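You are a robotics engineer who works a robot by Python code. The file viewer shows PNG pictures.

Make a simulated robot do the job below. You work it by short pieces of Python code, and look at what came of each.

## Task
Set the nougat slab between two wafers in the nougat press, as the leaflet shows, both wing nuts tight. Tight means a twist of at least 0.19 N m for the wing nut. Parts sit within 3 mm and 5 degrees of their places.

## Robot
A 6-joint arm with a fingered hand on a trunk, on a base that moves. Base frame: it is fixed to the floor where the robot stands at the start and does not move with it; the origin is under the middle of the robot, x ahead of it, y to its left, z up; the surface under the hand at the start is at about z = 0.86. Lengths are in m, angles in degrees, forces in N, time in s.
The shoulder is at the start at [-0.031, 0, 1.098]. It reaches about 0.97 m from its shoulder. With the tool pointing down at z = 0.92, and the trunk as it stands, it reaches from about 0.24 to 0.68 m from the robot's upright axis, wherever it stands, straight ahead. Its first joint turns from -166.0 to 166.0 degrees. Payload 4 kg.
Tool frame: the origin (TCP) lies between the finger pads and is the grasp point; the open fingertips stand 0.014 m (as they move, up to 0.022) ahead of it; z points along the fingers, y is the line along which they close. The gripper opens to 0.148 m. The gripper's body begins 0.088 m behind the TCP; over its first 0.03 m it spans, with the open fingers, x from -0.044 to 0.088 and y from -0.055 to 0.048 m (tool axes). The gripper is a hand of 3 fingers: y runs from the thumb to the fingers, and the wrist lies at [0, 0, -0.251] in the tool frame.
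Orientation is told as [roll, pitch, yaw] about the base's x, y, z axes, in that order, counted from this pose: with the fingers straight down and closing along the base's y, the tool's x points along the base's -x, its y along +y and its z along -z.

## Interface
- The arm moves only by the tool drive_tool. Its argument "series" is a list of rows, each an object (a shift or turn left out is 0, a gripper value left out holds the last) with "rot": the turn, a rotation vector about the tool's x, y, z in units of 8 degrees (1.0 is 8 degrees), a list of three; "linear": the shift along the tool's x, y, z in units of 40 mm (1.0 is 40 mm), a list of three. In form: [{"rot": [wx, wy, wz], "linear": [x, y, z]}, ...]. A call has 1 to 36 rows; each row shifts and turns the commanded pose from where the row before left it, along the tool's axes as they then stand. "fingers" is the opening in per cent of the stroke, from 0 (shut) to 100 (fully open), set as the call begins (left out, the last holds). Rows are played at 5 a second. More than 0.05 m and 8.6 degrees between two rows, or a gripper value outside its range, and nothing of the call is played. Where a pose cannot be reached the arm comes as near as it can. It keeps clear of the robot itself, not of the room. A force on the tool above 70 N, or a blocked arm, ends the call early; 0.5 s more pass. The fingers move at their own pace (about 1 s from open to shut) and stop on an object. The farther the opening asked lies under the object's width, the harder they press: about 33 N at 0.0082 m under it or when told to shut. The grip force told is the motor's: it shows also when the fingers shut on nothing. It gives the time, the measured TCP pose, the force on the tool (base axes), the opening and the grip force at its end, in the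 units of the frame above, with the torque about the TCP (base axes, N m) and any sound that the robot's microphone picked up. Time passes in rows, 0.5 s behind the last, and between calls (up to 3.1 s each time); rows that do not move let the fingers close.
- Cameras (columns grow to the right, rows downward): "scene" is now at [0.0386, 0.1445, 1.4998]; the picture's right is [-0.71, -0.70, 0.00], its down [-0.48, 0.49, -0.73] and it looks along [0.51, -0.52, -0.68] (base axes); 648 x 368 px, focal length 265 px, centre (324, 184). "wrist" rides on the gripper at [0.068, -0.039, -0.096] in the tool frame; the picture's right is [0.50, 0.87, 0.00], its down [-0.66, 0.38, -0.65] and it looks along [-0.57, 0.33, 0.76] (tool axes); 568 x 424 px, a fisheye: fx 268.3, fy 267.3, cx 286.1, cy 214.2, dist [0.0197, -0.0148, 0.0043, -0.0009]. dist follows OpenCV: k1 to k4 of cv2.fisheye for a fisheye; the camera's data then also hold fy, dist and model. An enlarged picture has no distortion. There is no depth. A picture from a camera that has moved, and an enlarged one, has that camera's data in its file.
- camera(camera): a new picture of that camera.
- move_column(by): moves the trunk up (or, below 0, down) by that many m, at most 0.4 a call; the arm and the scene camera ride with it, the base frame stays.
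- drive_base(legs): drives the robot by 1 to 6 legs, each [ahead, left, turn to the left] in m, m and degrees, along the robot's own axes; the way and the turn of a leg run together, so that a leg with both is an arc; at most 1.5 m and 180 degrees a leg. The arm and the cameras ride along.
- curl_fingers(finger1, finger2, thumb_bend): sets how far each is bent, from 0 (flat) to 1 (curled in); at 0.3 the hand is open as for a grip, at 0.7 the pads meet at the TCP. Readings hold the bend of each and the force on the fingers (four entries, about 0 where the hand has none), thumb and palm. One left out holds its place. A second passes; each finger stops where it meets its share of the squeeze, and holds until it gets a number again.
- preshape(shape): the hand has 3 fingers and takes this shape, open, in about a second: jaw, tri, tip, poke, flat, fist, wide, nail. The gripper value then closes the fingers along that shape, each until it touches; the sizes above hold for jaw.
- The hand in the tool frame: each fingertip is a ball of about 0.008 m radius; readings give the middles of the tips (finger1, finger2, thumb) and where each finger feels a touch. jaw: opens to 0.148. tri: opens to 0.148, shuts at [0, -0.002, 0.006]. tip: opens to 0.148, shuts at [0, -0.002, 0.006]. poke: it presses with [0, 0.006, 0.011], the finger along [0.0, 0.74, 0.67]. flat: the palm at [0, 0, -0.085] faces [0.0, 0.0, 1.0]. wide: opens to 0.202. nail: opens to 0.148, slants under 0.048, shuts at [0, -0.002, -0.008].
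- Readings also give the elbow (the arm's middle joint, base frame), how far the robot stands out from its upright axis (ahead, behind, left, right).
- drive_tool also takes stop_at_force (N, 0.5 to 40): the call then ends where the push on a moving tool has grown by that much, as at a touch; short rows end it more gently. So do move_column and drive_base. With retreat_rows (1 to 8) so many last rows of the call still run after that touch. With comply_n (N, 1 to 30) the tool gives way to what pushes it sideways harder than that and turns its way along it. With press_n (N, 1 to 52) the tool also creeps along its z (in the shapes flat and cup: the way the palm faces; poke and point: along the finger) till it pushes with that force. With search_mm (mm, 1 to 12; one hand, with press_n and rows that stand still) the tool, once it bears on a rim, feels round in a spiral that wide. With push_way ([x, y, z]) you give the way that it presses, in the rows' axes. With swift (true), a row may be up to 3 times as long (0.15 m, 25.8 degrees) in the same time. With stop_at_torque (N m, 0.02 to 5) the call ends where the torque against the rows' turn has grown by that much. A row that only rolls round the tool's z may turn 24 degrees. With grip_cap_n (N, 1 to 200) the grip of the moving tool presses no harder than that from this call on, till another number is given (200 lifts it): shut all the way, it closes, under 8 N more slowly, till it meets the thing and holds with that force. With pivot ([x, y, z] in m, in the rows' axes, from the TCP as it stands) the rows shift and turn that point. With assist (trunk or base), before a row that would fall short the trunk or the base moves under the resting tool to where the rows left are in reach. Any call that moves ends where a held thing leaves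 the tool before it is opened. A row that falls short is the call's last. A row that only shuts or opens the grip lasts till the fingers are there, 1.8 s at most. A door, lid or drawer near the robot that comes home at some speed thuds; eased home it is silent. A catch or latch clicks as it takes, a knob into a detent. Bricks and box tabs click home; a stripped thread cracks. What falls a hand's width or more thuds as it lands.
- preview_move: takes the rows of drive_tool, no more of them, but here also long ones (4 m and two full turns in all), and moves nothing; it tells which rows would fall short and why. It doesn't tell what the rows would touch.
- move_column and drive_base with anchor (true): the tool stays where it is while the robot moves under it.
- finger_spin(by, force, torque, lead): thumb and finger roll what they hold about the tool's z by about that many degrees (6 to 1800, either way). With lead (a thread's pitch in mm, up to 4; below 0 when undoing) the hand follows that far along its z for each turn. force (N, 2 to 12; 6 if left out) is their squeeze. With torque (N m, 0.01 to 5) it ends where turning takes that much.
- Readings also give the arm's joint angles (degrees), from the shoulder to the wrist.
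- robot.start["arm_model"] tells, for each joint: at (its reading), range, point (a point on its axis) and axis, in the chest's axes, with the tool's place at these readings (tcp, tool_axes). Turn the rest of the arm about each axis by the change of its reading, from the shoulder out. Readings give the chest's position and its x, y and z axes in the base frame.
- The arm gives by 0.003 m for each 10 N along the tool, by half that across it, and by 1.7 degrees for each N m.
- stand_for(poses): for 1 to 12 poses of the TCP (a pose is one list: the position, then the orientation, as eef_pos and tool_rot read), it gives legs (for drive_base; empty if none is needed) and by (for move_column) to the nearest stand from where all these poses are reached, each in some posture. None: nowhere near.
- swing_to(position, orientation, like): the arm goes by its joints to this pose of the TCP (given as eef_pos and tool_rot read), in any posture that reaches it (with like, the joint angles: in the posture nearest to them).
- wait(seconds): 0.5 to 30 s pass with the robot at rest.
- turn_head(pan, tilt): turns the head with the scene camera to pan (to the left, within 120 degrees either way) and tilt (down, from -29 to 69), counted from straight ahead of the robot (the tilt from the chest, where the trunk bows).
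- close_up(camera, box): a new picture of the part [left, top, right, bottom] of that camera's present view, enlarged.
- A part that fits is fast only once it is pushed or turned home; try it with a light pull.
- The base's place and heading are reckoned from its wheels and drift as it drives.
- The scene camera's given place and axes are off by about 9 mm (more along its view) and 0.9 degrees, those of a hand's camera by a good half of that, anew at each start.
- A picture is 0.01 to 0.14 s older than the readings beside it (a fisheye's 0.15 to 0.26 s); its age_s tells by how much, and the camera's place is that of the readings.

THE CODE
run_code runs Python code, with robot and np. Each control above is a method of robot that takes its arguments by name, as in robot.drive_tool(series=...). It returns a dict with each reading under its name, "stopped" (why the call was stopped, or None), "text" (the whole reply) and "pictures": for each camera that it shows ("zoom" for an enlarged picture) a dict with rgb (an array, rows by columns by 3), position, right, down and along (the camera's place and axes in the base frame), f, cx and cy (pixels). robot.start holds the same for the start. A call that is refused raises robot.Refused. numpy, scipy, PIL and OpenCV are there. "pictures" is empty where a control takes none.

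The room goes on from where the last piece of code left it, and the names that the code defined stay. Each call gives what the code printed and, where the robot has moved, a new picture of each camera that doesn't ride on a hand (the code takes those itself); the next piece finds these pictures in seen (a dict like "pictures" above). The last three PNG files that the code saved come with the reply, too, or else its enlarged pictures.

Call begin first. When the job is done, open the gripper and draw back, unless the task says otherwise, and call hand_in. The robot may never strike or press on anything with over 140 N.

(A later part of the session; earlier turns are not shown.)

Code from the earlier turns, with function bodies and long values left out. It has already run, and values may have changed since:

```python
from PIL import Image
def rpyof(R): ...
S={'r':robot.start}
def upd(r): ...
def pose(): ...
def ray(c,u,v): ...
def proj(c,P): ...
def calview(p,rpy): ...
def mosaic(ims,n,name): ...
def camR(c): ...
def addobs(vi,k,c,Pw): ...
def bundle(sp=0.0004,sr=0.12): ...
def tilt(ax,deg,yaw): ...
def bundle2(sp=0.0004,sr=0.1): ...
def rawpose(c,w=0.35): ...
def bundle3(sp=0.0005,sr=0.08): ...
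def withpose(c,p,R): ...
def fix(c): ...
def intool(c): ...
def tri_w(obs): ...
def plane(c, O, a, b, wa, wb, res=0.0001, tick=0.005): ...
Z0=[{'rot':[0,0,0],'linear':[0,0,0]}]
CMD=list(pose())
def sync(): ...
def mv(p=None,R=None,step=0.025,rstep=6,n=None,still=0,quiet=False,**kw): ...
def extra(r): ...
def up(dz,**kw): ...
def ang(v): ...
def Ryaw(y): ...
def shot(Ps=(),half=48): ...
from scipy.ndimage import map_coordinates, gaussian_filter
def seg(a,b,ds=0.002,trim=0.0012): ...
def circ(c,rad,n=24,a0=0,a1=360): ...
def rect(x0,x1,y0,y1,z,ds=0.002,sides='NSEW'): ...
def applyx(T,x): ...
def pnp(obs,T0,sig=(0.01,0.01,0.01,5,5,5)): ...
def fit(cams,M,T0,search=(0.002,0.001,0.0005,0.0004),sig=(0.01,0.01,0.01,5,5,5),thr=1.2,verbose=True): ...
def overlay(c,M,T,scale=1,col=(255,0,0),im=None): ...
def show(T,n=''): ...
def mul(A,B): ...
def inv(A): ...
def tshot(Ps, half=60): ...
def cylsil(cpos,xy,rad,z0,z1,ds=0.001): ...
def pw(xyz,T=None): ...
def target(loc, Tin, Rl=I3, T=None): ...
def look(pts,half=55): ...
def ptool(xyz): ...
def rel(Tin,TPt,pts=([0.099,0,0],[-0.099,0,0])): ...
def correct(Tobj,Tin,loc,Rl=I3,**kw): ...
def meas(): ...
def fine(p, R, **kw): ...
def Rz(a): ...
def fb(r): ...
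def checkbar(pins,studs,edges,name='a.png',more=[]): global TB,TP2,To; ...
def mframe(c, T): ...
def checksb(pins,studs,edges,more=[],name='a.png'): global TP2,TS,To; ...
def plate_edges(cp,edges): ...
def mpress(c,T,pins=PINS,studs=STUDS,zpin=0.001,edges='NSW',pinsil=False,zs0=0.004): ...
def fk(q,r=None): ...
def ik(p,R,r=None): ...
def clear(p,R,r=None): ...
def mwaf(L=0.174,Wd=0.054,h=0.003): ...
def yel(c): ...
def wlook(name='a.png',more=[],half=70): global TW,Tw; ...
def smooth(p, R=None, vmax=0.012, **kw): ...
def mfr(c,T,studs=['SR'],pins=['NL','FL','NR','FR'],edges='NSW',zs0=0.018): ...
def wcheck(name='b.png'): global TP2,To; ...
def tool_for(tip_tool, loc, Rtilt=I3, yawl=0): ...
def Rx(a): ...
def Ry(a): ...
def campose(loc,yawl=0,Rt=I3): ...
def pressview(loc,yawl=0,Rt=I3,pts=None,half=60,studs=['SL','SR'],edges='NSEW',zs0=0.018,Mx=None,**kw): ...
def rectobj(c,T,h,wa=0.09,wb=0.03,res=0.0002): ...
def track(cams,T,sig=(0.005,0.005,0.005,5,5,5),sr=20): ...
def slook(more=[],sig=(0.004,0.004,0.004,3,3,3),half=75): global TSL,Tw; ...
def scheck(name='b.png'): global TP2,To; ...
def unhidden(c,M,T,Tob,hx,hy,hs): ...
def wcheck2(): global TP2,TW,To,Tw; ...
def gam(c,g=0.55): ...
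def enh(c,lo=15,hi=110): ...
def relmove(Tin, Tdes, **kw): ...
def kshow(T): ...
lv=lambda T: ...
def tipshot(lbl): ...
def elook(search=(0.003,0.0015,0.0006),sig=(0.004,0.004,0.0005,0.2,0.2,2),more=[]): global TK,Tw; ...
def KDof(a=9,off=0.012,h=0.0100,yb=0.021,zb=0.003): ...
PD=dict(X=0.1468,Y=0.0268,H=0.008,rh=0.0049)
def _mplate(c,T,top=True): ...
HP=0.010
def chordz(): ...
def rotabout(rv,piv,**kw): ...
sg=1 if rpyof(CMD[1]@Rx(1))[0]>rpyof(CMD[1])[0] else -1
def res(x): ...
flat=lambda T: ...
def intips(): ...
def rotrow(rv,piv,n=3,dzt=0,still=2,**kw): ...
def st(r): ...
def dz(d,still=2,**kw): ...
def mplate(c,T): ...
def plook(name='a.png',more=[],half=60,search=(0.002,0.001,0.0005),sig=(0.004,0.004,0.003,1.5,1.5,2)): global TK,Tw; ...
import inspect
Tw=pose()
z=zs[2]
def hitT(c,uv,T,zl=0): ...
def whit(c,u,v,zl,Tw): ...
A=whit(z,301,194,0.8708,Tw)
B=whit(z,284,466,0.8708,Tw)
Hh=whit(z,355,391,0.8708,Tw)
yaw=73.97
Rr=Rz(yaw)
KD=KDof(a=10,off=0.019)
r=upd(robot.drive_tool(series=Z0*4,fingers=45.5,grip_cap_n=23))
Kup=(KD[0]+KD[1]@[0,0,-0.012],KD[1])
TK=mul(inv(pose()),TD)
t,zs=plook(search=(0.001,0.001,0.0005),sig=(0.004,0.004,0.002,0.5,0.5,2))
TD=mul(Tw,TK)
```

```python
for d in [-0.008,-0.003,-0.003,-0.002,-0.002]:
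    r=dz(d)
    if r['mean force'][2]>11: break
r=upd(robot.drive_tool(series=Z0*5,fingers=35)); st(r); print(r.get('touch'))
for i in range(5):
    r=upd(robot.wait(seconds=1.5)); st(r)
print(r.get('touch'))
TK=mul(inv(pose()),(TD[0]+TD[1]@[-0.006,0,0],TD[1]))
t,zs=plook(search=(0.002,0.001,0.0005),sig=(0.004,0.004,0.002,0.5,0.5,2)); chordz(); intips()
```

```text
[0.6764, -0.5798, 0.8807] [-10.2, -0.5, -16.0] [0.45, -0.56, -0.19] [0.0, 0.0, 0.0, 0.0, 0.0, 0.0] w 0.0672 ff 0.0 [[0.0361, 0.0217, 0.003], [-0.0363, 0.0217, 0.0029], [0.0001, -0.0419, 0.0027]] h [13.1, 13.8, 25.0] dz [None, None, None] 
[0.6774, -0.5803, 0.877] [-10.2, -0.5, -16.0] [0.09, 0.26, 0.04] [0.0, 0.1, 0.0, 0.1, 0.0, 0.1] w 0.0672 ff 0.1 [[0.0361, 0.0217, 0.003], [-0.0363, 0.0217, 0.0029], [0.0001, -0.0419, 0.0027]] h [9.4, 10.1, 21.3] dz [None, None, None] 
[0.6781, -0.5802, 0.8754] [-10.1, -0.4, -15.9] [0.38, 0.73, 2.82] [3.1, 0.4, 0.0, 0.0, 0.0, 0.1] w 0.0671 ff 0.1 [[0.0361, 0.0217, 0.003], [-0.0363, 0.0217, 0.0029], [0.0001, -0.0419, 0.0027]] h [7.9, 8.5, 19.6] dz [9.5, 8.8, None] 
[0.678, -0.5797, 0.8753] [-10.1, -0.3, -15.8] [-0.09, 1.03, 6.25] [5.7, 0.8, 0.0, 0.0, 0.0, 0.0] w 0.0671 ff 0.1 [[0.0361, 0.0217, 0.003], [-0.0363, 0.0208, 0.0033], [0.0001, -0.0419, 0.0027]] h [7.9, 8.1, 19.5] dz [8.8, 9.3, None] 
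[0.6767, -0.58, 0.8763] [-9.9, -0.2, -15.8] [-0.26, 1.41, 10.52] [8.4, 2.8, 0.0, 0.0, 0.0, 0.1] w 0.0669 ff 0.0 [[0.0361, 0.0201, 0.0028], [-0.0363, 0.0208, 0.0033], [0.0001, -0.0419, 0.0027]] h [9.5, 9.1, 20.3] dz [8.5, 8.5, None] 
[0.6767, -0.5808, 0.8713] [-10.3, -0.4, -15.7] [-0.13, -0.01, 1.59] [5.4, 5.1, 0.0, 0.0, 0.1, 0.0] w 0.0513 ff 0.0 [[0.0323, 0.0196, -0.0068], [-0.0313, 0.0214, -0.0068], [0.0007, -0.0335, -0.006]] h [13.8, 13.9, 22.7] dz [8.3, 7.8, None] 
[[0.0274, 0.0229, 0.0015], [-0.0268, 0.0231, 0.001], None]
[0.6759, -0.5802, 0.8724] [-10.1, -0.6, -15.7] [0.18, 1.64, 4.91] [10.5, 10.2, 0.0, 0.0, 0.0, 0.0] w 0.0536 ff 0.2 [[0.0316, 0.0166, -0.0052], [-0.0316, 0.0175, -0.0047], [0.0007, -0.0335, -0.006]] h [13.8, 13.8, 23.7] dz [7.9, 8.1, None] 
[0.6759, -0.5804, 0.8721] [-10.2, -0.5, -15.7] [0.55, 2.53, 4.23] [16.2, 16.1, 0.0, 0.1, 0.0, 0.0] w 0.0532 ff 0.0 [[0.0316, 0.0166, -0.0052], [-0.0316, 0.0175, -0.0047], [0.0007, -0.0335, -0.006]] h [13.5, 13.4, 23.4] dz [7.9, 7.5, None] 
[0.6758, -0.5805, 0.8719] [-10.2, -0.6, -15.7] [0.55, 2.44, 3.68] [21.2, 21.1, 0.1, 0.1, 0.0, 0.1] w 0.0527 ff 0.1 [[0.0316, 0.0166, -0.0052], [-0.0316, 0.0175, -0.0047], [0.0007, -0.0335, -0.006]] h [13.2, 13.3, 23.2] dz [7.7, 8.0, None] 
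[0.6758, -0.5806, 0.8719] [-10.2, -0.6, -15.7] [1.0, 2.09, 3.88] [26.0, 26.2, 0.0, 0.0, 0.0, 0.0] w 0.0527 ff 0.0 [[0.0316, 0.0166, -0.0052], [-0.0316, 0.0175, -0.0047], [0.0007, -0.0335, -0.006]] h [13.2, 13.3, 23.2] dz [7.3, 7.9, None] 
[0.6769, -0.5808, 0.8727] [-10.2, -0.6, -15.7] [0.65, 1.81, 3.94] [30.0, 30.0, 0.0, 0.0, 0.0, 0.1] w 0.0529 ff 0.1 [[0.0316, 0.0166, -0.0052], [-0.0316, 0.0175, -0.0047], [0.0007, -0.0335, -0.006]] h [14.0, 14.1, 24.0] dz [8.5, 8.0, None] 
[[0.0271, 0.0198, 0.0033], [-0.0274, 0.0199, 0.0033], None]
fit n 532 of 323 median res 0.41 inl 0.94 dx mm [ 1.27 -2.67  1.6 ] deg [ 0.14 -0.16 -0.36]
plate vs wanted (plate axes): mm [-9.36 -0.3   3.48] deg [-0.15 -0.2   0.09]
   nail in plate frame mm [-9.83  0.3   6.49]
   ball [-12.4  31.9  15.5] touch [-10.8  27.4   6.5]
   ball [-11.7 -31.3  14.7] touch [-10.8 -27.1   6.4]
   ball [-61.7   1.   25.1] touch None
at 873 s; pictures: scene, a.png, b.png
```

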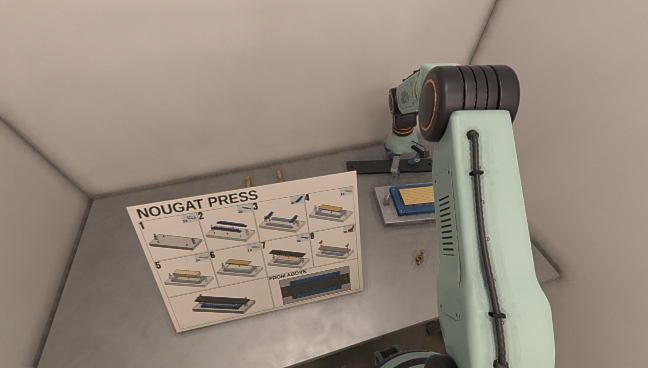

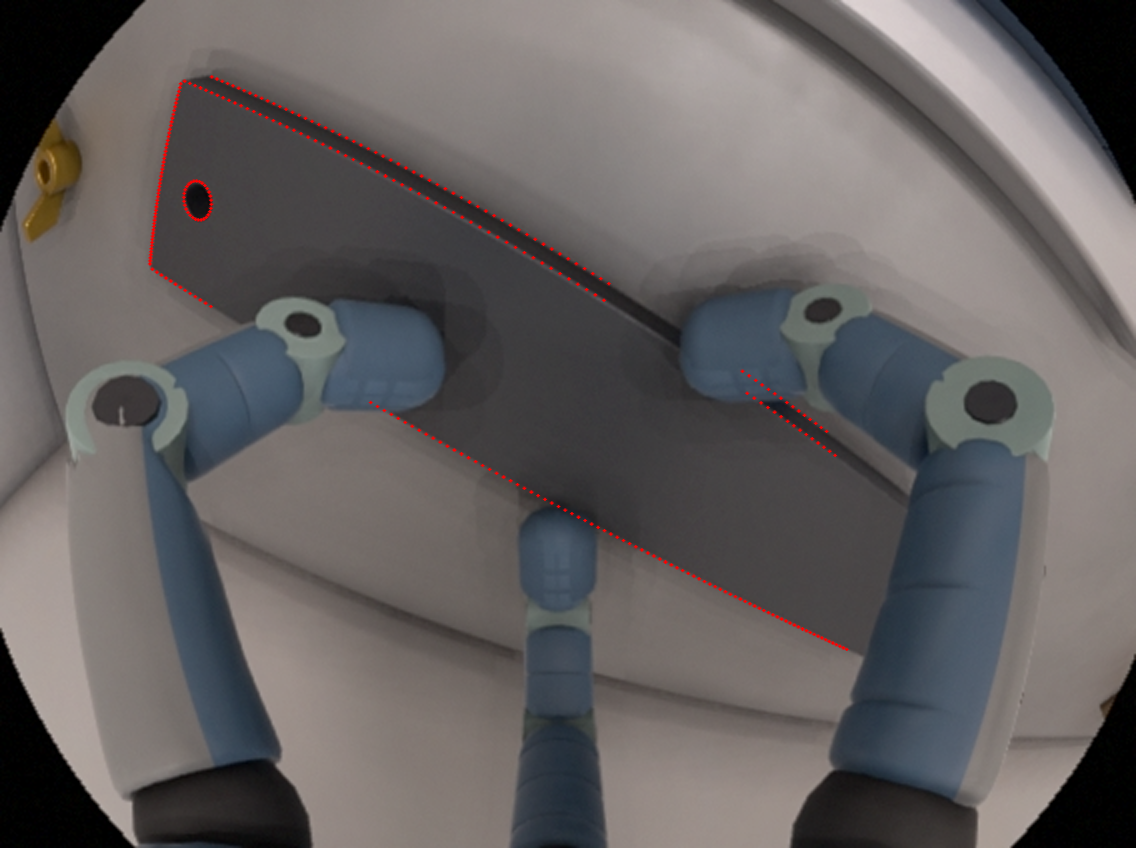

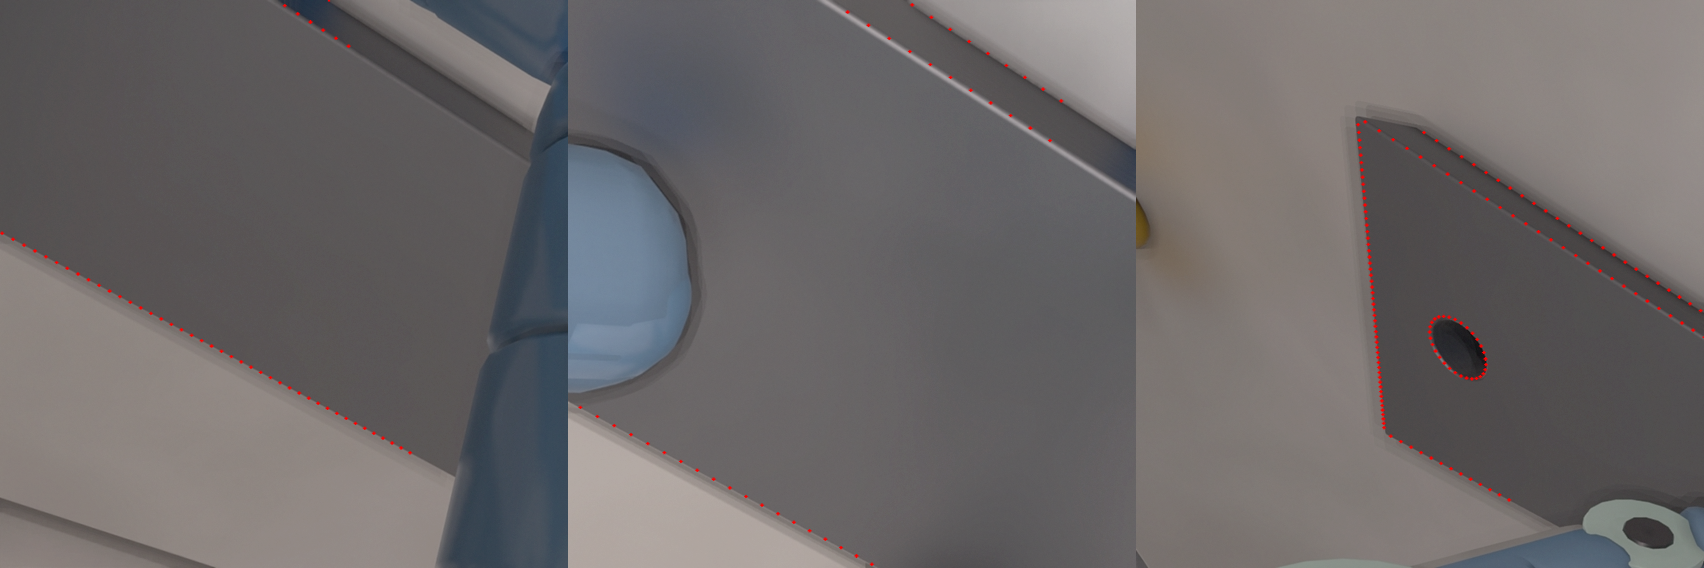

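```python
print(sg)
r=rotrow([-7*sg,0,0],[0,0.0198,0.0033],n=4)
r=upd(robot.drive_tool(series=Z0*2,grip_cap_n=200)); st(r)
r=upd(robot.curl_fingers(thumb_bend=0.36)); st(r); print(r['shape'],r['bend'])
for i in range(2):
    r=upd(robot.wait(seconds=1.5)); st(r)
print(r.get('touch'))
```

```text
-1
[0.6762, -0.5799, 0.8752] [-16.9, -0.6, -16.1] [0.2, -1.93, 3.8] [0.11, 0.01, -0.04] [31.2, 31.5, 0.0, 0.0, 0.1, 0.1] [[0.0322, 0.0179, -0.0051], [-0.0322, 0.018, -0.0049], [0.0007, -0.0335, -0.006]] [[0.0276, 0.0199, 0.003], [-0.0278, 0.0199, 0.0027], None] 
[0.6761, -0.58, 0.8753] [-17.0, -0.8, -16.0] [0.04, -2.05, 3.8] [31.4, 31.8, 0.1, 0.0, 0.0, 0.0] w 0.0532 ff 0.0 [[0.0322, 0.0179, -0.0051], [-0.0322, 0.018, -0.0049], [0.0007, -0.0335, -0.006]] h [14.0, 14.7, 30.3] dz [7.5, 8.2, None] 
[0.6761, -0.58, 0.8753] [-17.0, -0.8, -16.0] [-0.1, -1.68, 3.88] [31.4, 31.7, 0.1, 0.0, 0.0, 0.0] w 0.0798 ff 31.6 [[0.0322, 0.0179, -0.0051], [-0.0322, 0.018, -0.0049], [-0.0006, -0.0712, 0.0063]] h [14.0, 14.7, 29.6] dz [7.7, 8.1, None] 
fingers [0.57, 0.57, 0.38]
[0.6761, -0.58, 0.8753] [-17.0, -0.8, -16.0] [-0.09, -2.14, 3.89] [31.4, 31.7, 0.0, 0.0, 0.0, 0.0] w 0.0799 ff 31.4 [[0.0322, 0.0179, -0.0051], [-0.0322, 0.018, -0.0049], [-0.0006, -0.0712, 0.0063]] h [14.0, 14.7, 29.6] dz [8.3, 7.7, None] 
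[0.6761, -0.58, 0.8753] [-17.0, -0.8, -16.0] [-0.08, -1.83, 3.65] [31.4, 31.7, 0.0, 0.0, 0.0, 0.1] w 0.0799 ff 31.6 [[0.0322, 0.0179, -0.0051], [-0.0322, 0.018, -0.0049], [-0.0006, -0.0712, 0.0063]] h [14.0, 14.7, 29.6] dz [7.8, 7.9, None] 
[[0.0265, 0.0202, 0.0027], [-0.0277, 0.0201, 0.003], None]
at 878 s; pictures: scene
```

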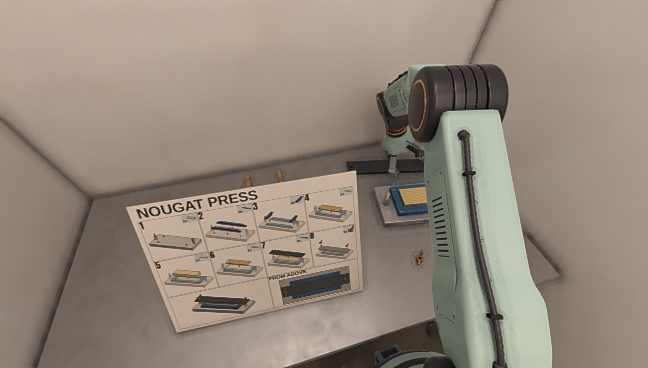

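```python
piv=[0,0.0200,0.003]
r=rotrow([5.5*sg,0,0],piv,n=4)
for i in range(4):
    if r['finger forces'][4]>0.3: break
    r=rotrow([0.5*sg,0,0],piv,n=1)
st(r)
for d in [0.002,0.002,0.002,0.002,0.003,0.003]:
    r=dz(d)
r=upd(robot.wait(seconds=2)); st(r); print(r.get('touch'),r['torque'])
t,zs=plook(search=(0.002,0.001,0.0005),sig=(0.004,0.004,0.002,1,1.5,2)); chordz(); intips(); show(mul(Tw,TK))
```

```text
[0.6759, -0.5814, 0.8737] [-11.6, -0.7, -16.1] [-1.95, 0.19, 3.42] [0.02, 0.03, 0.01] [32.7, 30.6, 0.1, 0.0, 0.0, 0.1] [[0.0322, 0.0179, -0.0051], [-0.0322, 0.018, -0.0049], [-0.0006, -0.0712, 0.0063]] [[0.0266, 0.0201, 0.003], [-0.0266, 0.0201, 0.0028], None] 
[0.6758, -0.5814, 0.8735] [-10.9, -0.7, -16.1] [-0.18, -0.33, 4.4] [0.07, 0.03, -0.03] [31.9, 31.6, 0.0, 0.1, 0.0, 0.1] [[0.0322, 0.0179, -0.0051], [-0.0322, 0.018, -0.0049], [-0.0006, -0.0712, 0.0063]] [[0.0271, 0.0201, 0.0035], [-0.0265, 0.0205, 0.0031], None] 
[0.6759, -0.5815, 0.8733] [-10.6, -0.6, -16.2] [-1.85, -0.09, 4.69] [0.05, 0.07, 0.03] [32.9, 30.7, 0.1, 0.0, 0.0, 0.1] [[0.0322, 0.0179, -0.0051], [-0.0322, 0.018, -0.0049], [-0.0006, -0.0712, 0.0063]] [[0.0269, 0.0198, 0.0037], [-0.027, 0.0204, 0.0023], None] 
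[0.6776, -0.5802, 0.8728] [-10.0, -0.7, -16.2] [-0.46, -0.6, 4.17] [0.03, 0.0, -0.01] [32.1, 31.6, 0.0, 0.0, 0.0, 0.0] [[0.0322, 0.0179, -0.0051], [-0.0322, 0.018, -0.0049], [-0.0006, -0.0712, 0.0063]] [[0.026, 0.0206, 0.0033], [-0.0259, 0.0207, 0.0029], None] 
[0.6776, -0.5802, 0.8726] [-9.4, -0.6, -16.0] [-0.5, -1.43, 5.77] [0.11, 0.04, -0.01] [32.1, 31.8, 0.0, 0.0, 0.1, 0.0] [[0.0322, 0.0179, -0.0051], [-0.0322, 0.018, -0.0049], [-0.0006, -0.0712, 0.0063]] [[0.0266, 0.021, 0.0027], [-0.0267, 0.0206, 0.0031], None] 
[0.6776, -0.5802, 0.8726] [-9.4, -0.6, -16.0] [-0.5, -1.43, 5.77] [32.1, 31.8, 0.0, 0.0, 0.1, 0.0] w 0.0802 ff 31.9 [[0.0322, 0.0179, -0.0051], [-0.0322, 0.018, -0.0049], [-0.0006, -0.0712, 0.0063]] h [13.9, 14.3, 17.5] dz [7.8, 8.0, None] 
[0.6775, -0.5803, 0.8728] [-9.5, -0.6, -16.1] [0.01, -1.35, 0.71] [31.3, 31.5, 0.0, 0.0, 0.0, 0.1] w 0.0802 ff 31.4 [[0.0322, 0.0179, -0.0051], [-0.0322, 0.018, -0.0049], [-0.0006, -0.0712, 0.0063]] h [14.0, 14.5, 17.8] dz [9.2, 7.0, None] 
[0.6774, -0.5805, 0.8731] [-9.5, -0.7, -16.2] [-0.28, -0.65, -2.3] [31.1, 30.9, 0.1, 0.0, 0.0, 0.1] w 0.0802 ff 31.6 [[0.0322, 0.0179, -0.0051], [-0.0326, 0.0184, -0.0054], [-0.0006, -0.0712, 0.0063]] h [14.3, 15.3, 18.1] dz [7.4, 7.8, None] 
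[0.6787, -0.5803, 0.8753] [-9.6, -0.7, -16.1] [-0.37, 0.66, -4.04] [30.6, 30.6, 0.0, 0.0, 0.0, 0.0] w 0.081 ff 29.9 [[0.0321, 0.0197, -0.0051], [-0.0319, 0.0208, -0.0048], [-0.0006, -0.0712, 0.0063]] h [16.2, 16.5, 20.5] dz [8.6, 7.9, None] 
[0.6777, -0.5817, 0.8768] [-9.6, -0.7, -16.1] [-0.2, 0.12, -3.93] [30.6, 30.5, 0.0, 0.0, 0.3, 0.1] w 0.081 ff 30.9 [[0.0321, 0.0197, -0.0051], [-0.0319, 0.0208, -0.0048], [-0.0006, -0.0712, 0.0063]] h [17.7, 18.0, 22.0] dz [8.9, 7.8, None] 
[0.6776, -0.5811, 0.8816] [-9.6, -0.7, -16.1] [-0.02, 0.26, -4.09] [30.4, 30.4, 0.0, 0.1, 0.2, 0.1] w 0.081 ff 30.1 [[0.0321, 0.0197, -0.0051], [-0.0319, 0.0208, -0.0048], [-0.0006, -0.0712, 0.0063]] h [22.5, 22.8, 26.8] dz [8.2, 8.5, None] 
[0.6775, -0.5817, 0.8847] [-9.6, -0.7, -16.1] [-0.32, -0.32, -3.72] [30.4, 30.4, 0.1, 0.1, 0.3, 0.1] w 0.081 ff 30.2 [[0.0321, 0.0197, -0.0051], [-0.0319, 0.0208, -0.0048], [-0.0006, -0.0712, 0.0063]] h [25.6, 25.9, 29.9] dz [8.2, 8.5, None] 
[0.6775, -0.5816, 0.8847] [-9.6, -0.7, -16.1] [-0.03, 0.01, -4.26] [30.3, 30.4, 0.0, 0.0, 0.3, 0.0] w 0.081 ff 30.1 [[0.0321, 0.0197, -0.0051], [-0.0319, 0.0208, -0.0048], [-0.0006, -0.0712, 0.0063]] h [25.6, 25.9, 29.9] dz [8.2, 8.7, None] 
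[[0.0271, 0.0217, 0.0031], [-0.0264, 0.0216, 0.0039], None] [-0.12, 0.02, 0.01]
fit n 334 of 323 median res 0.73 inl 0.81 dx mm [ 0.88 -2.25 -0.22] deg [-0.9  -0.32 -1.56]
plate vs wanted (plate axes): mm [-11.54   0.58   4.09] deg [-0.19 -1.1   1.68]
   nail in plate frame mm [-7.58 -0.38  5.99]
   ball [-6.1 31.7 14.3] touch [-5.9 26.7  5.9]
   ball [ -7.  -32.3  13.6] touch [ -7.7 -26.8   5. ]
   ball [-98.5   1.6  20.6] touch None
 [ 684.63 -554.48  872.37] [-0.89 -1.49 75.61]
at 889 s; pictures: scene, a.png, b.png
```

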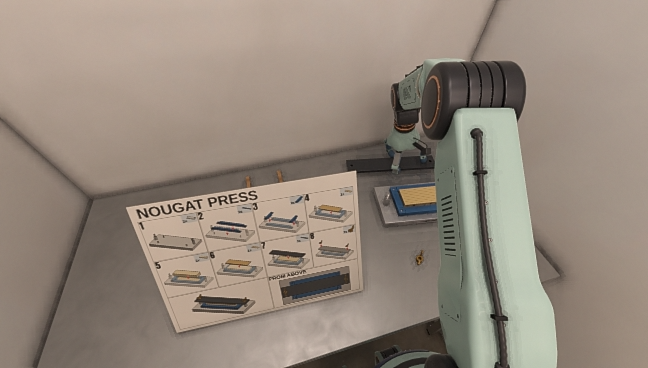

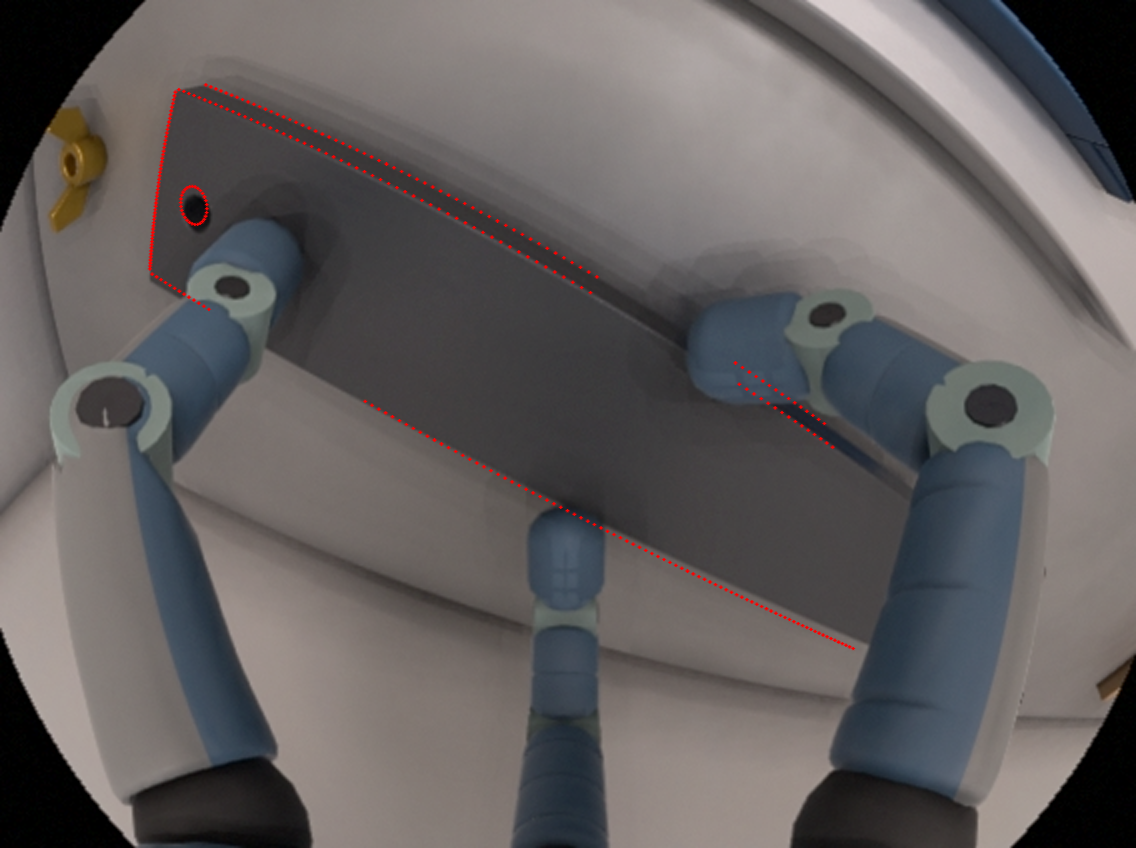

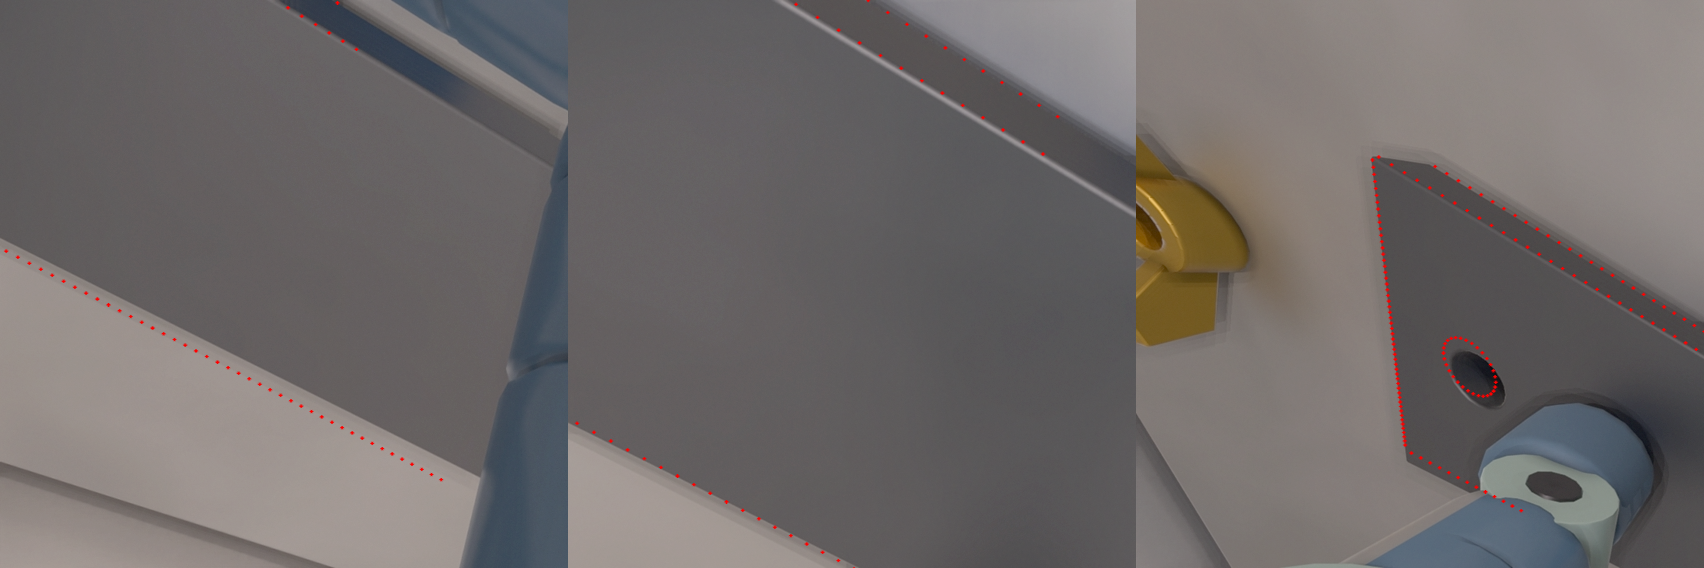

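```python
def mplate(c,T):
    M=np.vstack([_mplate(c,T),seg([-0.1469,0.0267,PD['H']-0.0001],[0.1469,0.0267,PD['H']-0.0001])])
    return M[(M[:,0]<0.10)&~((M[:,1]>0.02)&(M[:,0]>-0.025)&(M[:,0]<0.012))&~((M[:,1]>0.02)&(M[:,0]>0.035))&~((M[:,1]<-0.02)&(M[:,0]>-0.128)&(M[:,0]<-0.085))]
def score(cams,M,T):
    s=[]
    for c in cams:
        g=gaussian_filter(np.asarray(c['rgb']).astype('float32'),(1.2,1.2,0))
        P=T[0]+M[:,:3]@T[1].T; Tn=M[:,3:]@T[1].T
        uv=proj(c,P); tt=proj(c,P+1e-4*Tn)-uv; tt/=np.linalg.norm(tt,axis=1)[:,None]+1e-12; n=np.c_[-tt[:,1],tt[:,0]]
        H,W=g.shape[:2]; ok=(uv[:,0]>8)&(uv[:,0]<W-8)&(uv[:,1]>8)&(uv[:,1]<H-8)
        f=lambda q:np.stack([map_coordinates(g[:,:,k],[q[:,1]-0.5,q[:,0]-0.5],order=1,mode='nearest') for k in range(3)],1)
        s+=list(np.minimum(np.linalg.norm(f(uv[ok]+2*n[ok])-f(uv[ok]-2*n[ok]),axis=1),40))
    return np.mean(s)
def plook2(more=[],N=12,spread=(0.002,0.002,0.001,1,1.5,1.5),half=60):
    global TK,Tw
    t,zs,Tw=look([pw(q,TK) for q in [[0.04,-0.005,HP],[-0.045,0.005,HP],[-0.125,0.005,HP]]]+more,half)
    M=mplate(t,TK); cams=[gam(c) for c in zs[:3]+[t]]; best=None; rng=np.random.default_rng(1)
    for i in range(N):
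        x=rng.normal(size=6)*np.r_[spread[:3],np.radians(spread[3:])]*(i>0)
        T=fit(cams,M,applyx(TK,x),search=(0.002,0.001,0.0005),sig=(0.004,0.004,0.003,1.5,2,2),thr=3,verbose=False)
        sc=score(cams,M,T)
        if best is None or sc>best[0]: best=(sc,T)
        if i==0 and sc>SC0[0]: break
    TK=fit(cams,M,best[1],search=(0.0006,0.0004),sig=(0.004,0.004,0.003,1.5,2,2),thr=3); print('score',round(best[0],1)); kshow(TK)
    Image.fromarray(overlay(gam(t,0.8),M,TK,2)).save('a.png'); mosaic([overlay(gam(z,0.7),M,TK) for z in zs],3,'b.png'); return t,zs
SC0=[99]
t,zs=plook2(); chordz(); TK1=TK
r=upd(robot.wait(seconds=10)); st(r)
t,zs=plook2(N=1); chordz(); intips(); show(mul(Tw,TK))
```

```text
fit n 543 of 328 median res 0.52 inl 0.96 dx mm [-0.14  0.07  0.13] deg [0.08 0.02 0.07]
score 34.5
plate vs wanted (plate axes): mm [-7.41  0.12  2.04] deg [0.18 1.45 0.91]
   nail in plate frame mm [-12.     0.09   7.59]
[0.6775, -0.5816, 0.8847] [-9.6, -0.7, -16.1] [-0.09, -0.04, -4.16] [30.5, 30.3, 0.1, 0.1, 0.3, 0.1] w 0.0811 ff 30.4 [[0.0321, 0.0197, -0.0051], [-0.0319, 0.0208, -0.0048], [-0.0006, -0.0712, 0.0063]] h [25.6, 25.9, 29.9] dz [8.2, 8.9, None] 
fit n 546 of 328 median res 0.45 inl 0.96 dx mm [ 0.01 -0.   -0.02] deg [-0.01  0.01 -0.  ]
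score 33.9
plate vs wanted (plate axes): mm [-7.35  0.13  2.03] deg [0.22 1.5  0.9 ]
   nail in plate frame mm [-12.06   0.09   7.59]
   ball [-11.4  32.2  15.7] touch [-10.1  27.    7.3]
   ball [-11.4 -31.8  15.5] touch [-11.1 -27.    6.5]
   ball [-103.5    1.    18. ] touch None
 [ 686.25 -550.58  870.35] [-0.46  1.1  74.8 ]
at 899 s; pictures: scene, a.png, b.png
```

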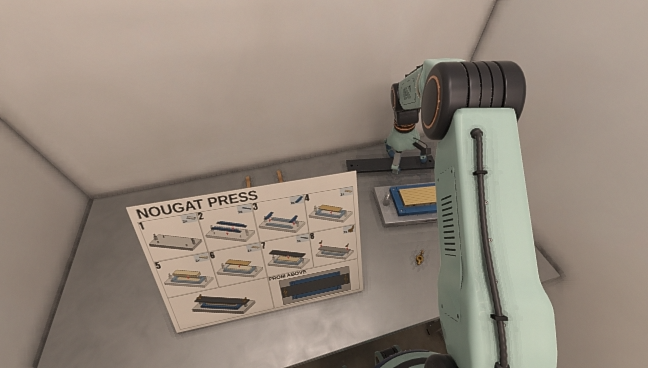

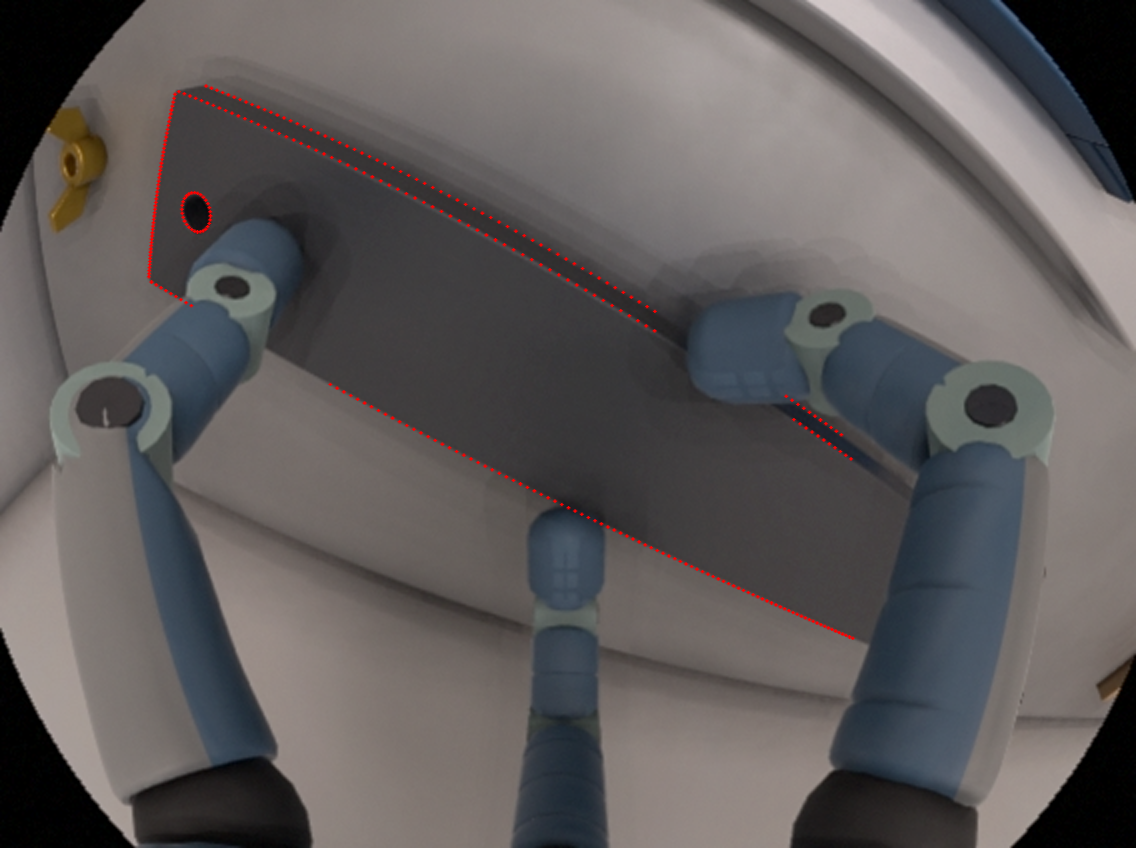

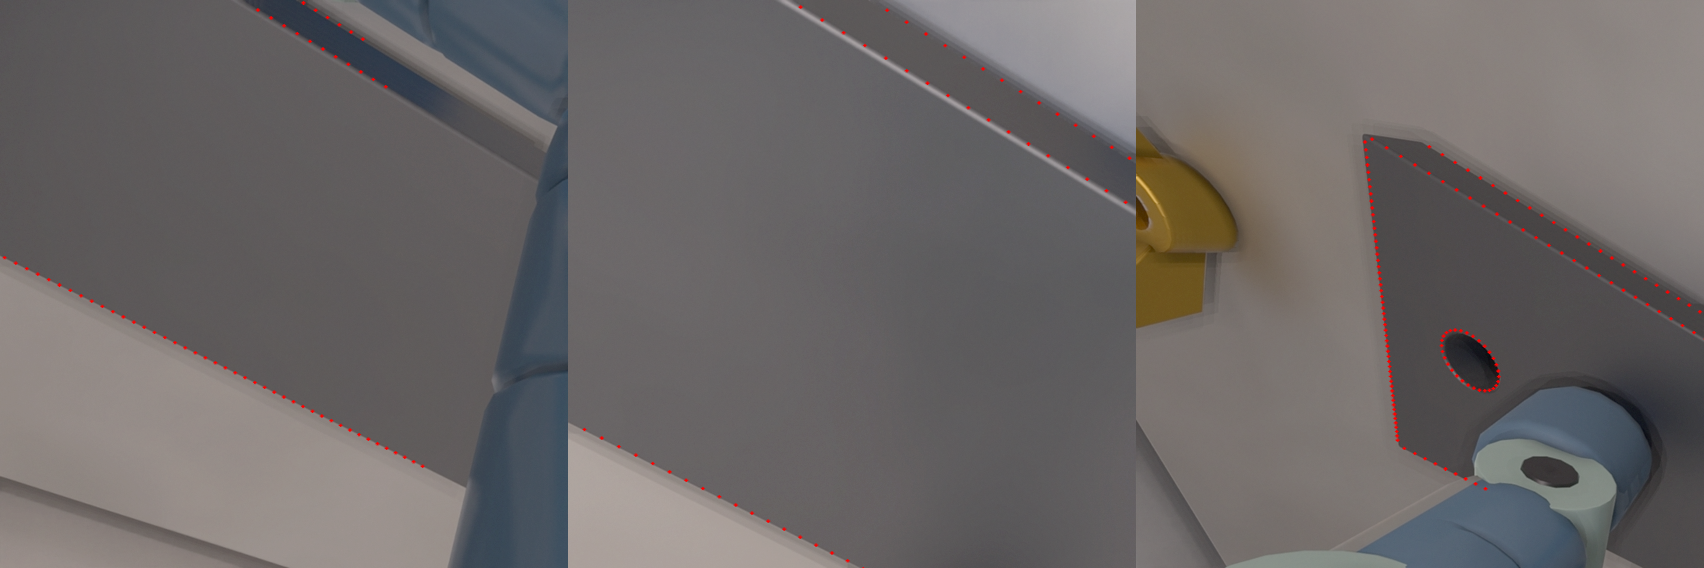

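```python
sync()
p0=CMD[0].copy()
ax=mul(Tw,TK)[1]
for d in [ax[:,1]*0.015,-ax[:,1]*0.015, ax[:,0]*0.015, np.array([0,0,0.012])]:
    mv(p0+d,step=0.008,quiet=True); mv(p0,step=0.008,still=2,quiet=True); st(S['r'])
t,zs=plook2(N=3); chordz(); intips(); show(mul(Tw,TK))
```

```text
[0.6781, -0.5804, 0.8845] [-9.6, -0.6, -16.0] [-0.14, 0.52, -4.07] [30.2, 30.1, 0.0, 0.0, 0.4, 0.0] w 0.0811 ff 30.6 [[0.0321, 0.0197, -0.0051], [-0.0316, 0.0202, -0.0036], [-0.0006, -0.0712, 0.0063]] h [25.4, 24.5, 29.7] dz [8.5, 7.2, 7.8] 
[0.6782, -0.5796, 0.8845] [-9.6, -0.7, -16.0] [-0.22, 0.2, -4.38] [30.1, 30.1, 0.0, 0.1, 0.5, 0.0] w 0.0812 ff 30.5 [[0.0321, 0.0197, -0.0051], [-0.0316, 0.0202, -0.0036], [-0.0006, -0.0712, 0.0063]] h [25.4, 24.6, 29.7] dz [7.9, 7.5, 7.4] 
[0.6775, -0.5808, 0.8856] [-9.6, -0.7, -16.0] [-0.5, -0.46, -4.2] [30.0, 30.1, 0.1, 0.0, 0.4, 0.1] w 0.0812 ff 30.1 [[0.0321, 0.0197, -0.0051], [-0.0316, 0.0202, -0.0036], [-0.0006, -0.0712, 0.0063]] h [26.5, 25.7, 30.8] dz [8.3, 8.0, 8.2] 
[0.6779, -0.5817, 0.8865] [-9.6, -0.7, -16.0] [-0.01, 0.14, -4.24] [30.0, 30.1, 0.0, 0.0, 0.5, 0.1] w 0.0812 ff 30.3 [[0.0321, 0.0197, -0.0051], [-0.0316, 0.0202, -0.0036], [-0.0006, -0.0712, 0.0063]] h [27.4, 26.6, 31.7] dz [8.2, 7.6, 7.8] 
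fit n 547 of 328 median res 0.45 inl 0.95 dx mm [ 0.02 -0.   -0.02] deg [-0.01  0.   -0.01]
score 34.1
plate vs wanted (plate axes): mm [-7.14  0.16  1.7 ] deg [0.19 1.81 1.  ]
   nail in plate frame mm [-12.33   0.07   7.85]
   ball [-11.7  32.2  16. ] touch [-11.3  27.2   7.7]
   ball [-12.5 -31.5  14.7] touch [-10.6 -27.4   6.7]
   ball [-103.8    1.1   17.8] touch [-103.1    1.1    9.8]
 [ 687.13 -550.7   871.59] [-0.53  1.37 74.97]
at 906 s; pictures: scene, a.png, b.png
```

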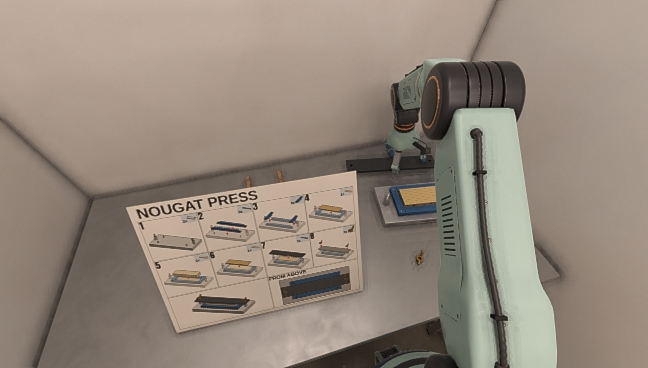

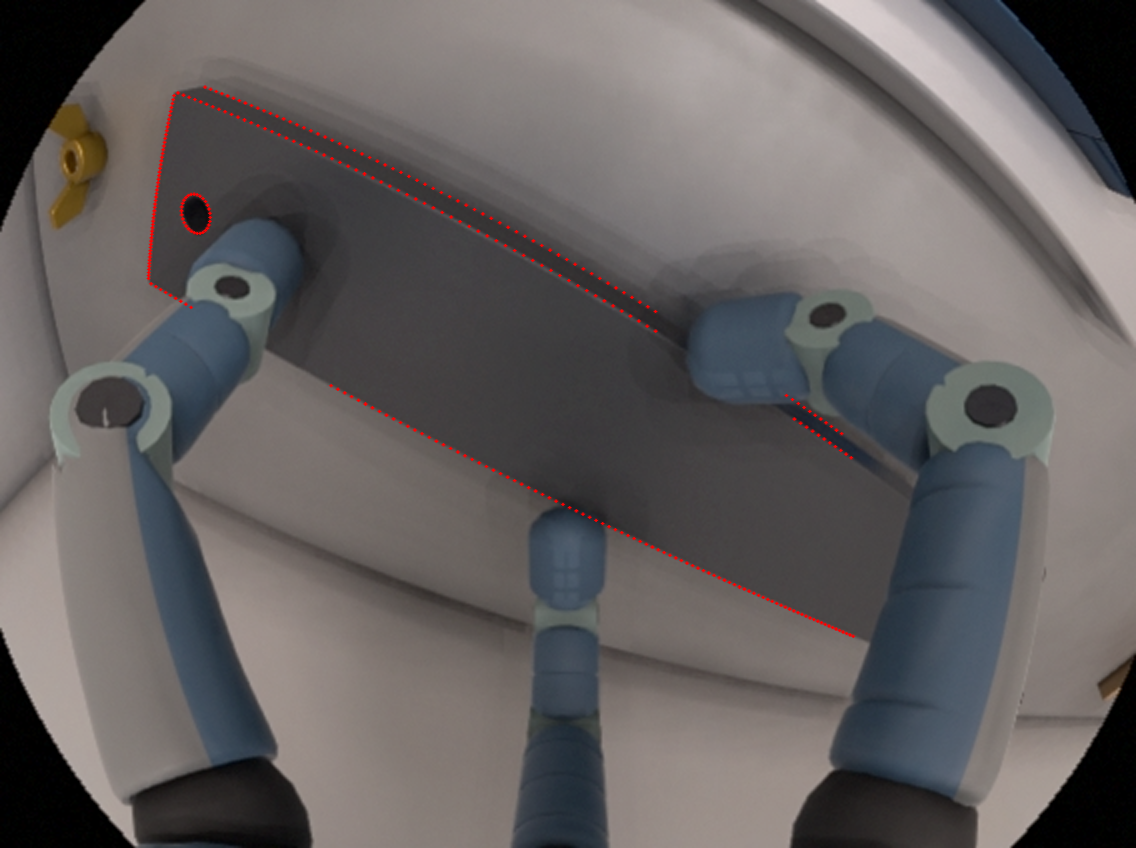

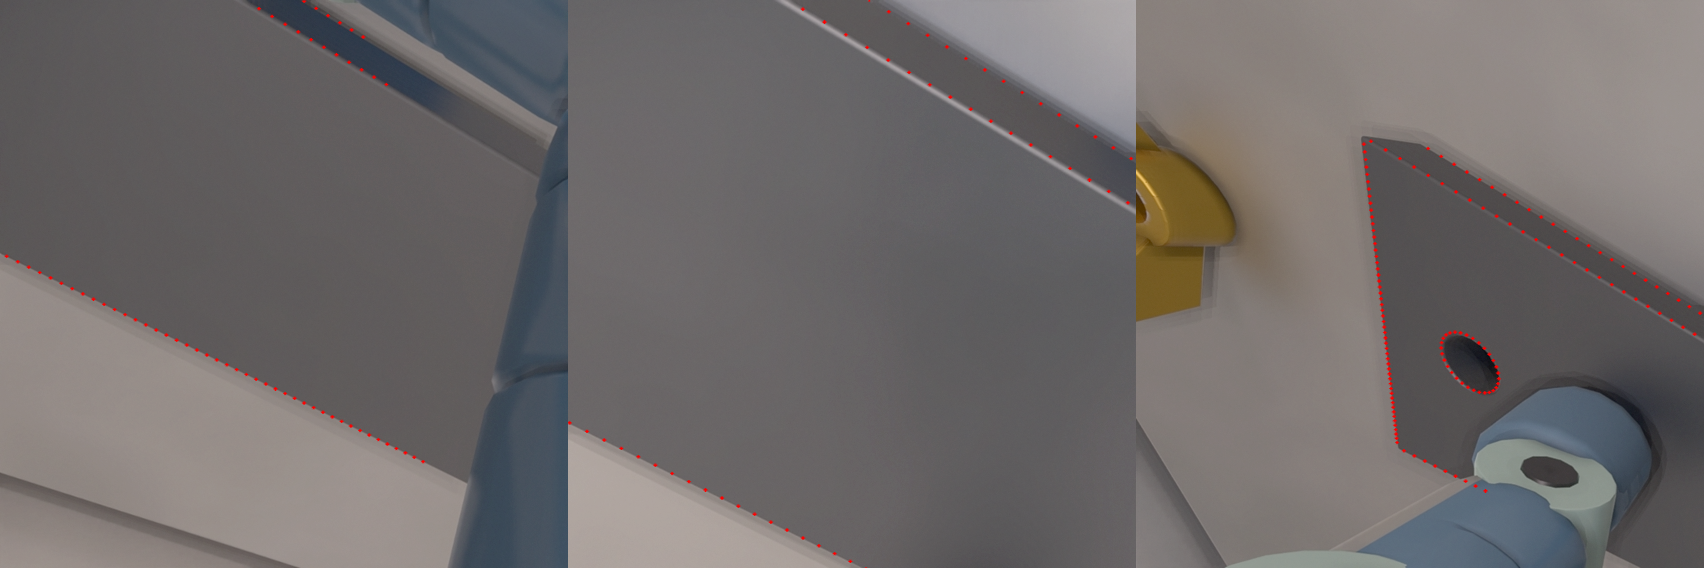

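```python
for d in [ax[:,1]*0.015,-ax[:,1]*0.015, ax[:,0]*0.015, np.array([0,0,0.012])]:
    mv(p0+d,step=0.008,quiet=True); mv(p0,step=0.008,still=2,quiet=True); st(S['r'])
t,zs=plook2(N=1); chordz(); intips(); show(mul(Tw,TK))
Tt=target([0,0,0.060],TK); show(Tt); print(rpyof(Tt[1])); print(clear(Tt[0],Tt[1]))
Tt2=target([0,0,0.030],TK); print(clear(Tt2[0],Tt2[1]))
```

```text
[0.6779, -0.581, 0.8851] [-9.6, -0.7, -16.0] [0.49, 0.0, -4.21] [29.9, 29.9, 0.1, 0.1, 0.4, 0.0] w 0.0812 ff 30.3 [[0.0321, 0.0197, -0.0051], [-0.0316, 0.0202, -0.0036], [-0.0006, -0.0712, 0.0063]] h [26.0, 25.2, 30.3] dz [7.8, 7.3, 7.8] 
[0.6767, -0.5803, 0.8845] [-9.6, -0.7, -16.0] [-0.28, -0.04, -4.57] [29.9, 29.9, 0.0, 0.0, 0.5, 0.0] w 0.0812 ff 30.1 [[0.0321, 0.0197, -0.0051], [-0.0316, 0.0202, -0.0036], [-0.0006, -0.0712, 0.0063]] h [25.4, 24.6, 29.7] dz [7.9, 7.4, 7.8] 
[0.6773, -0.5804, 0.8853] [-9.6, -0.7, -16.0] [0.23, 0.15, -4.24] [30.0, 29.9, 0.1, 0.0, 0.6, 0.0] w 0.0812 ff 29.9 [[0.0321, 0.0197, -0.0051], [-0.0316, 0.0202, -0.0036], [-0.0006, -0.0712, 0.0063]] h [26.2, 25.4, 30.5] dz [7.8, 7.3, 7.9] 
[0.6787, -0.5822, 0.8851] [-9.6, -0.7, -16.0] [0.2, -0.3, -4.3] [30.0, 29.7, 0.0, 0.1, 0.5, 0.0] w 0.0812 ff 30.3 [[0.0321, 0.0197, -0.0051], [-0.0316, 0.0202, -0.0036], [-0.0006, -0.0712, 0.0063]] h [26.0, 25.2, 30.3] dz [8.2, 7.0, 8.7] 
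fit n 542 of 328 median res 0.45 inl 0.95 dx mm [ 0.04 -0.   -0.04] deg [-0.01  0.01 -0.01]
score 34.1
plate vs wanted (plate axes): mm [-7.11  0.2   1.52] deg [0.18 1.93 1.08]
   nail in plate frame mm [-12.38   0.06   8.01]
   ball [-11.7  32.2  16.2] touch [-10.4  26.7   7.7]
   ball [-12.6 -31.5  14.8] touch [-10.9 -27.4   7.5]
   ball [-103.9    1.2   17.8] touch [-104.1    2.3    9. ]
 [ 687.52 -551.16  870.39] [-0.54  1.49 75.06]
 [ 508.33 -614.83  957.2 ] [-1.7193e+02  1.7000e-01  1.6657e+02]
[ -8.07095931  -0.16566499 -13.43086161]
{'q': array([  35.,   24.,    0.,  105.,   -4.,   42., -108.]), 'cost': np.float64(0.0), 'fore': np.float64(0.268), 'upper': np.float64(0.325), 'hand': np.float64(0.278), 'elbow': array([ 0.302, -0.414,  1.423])}
{'q': array([  35.,   27.,    0.,  106.,   -5.,   38., -107.]), 'cost': np.float64(0.0), 'fore': np.float64(0.258), 'upper': np.float64(0.316), 'hand': np.float64(0.274), 'elbow': array([ 0.315, -0.422,  1.411])}
at 913 s; pictures: scene, a.png, b.png
```

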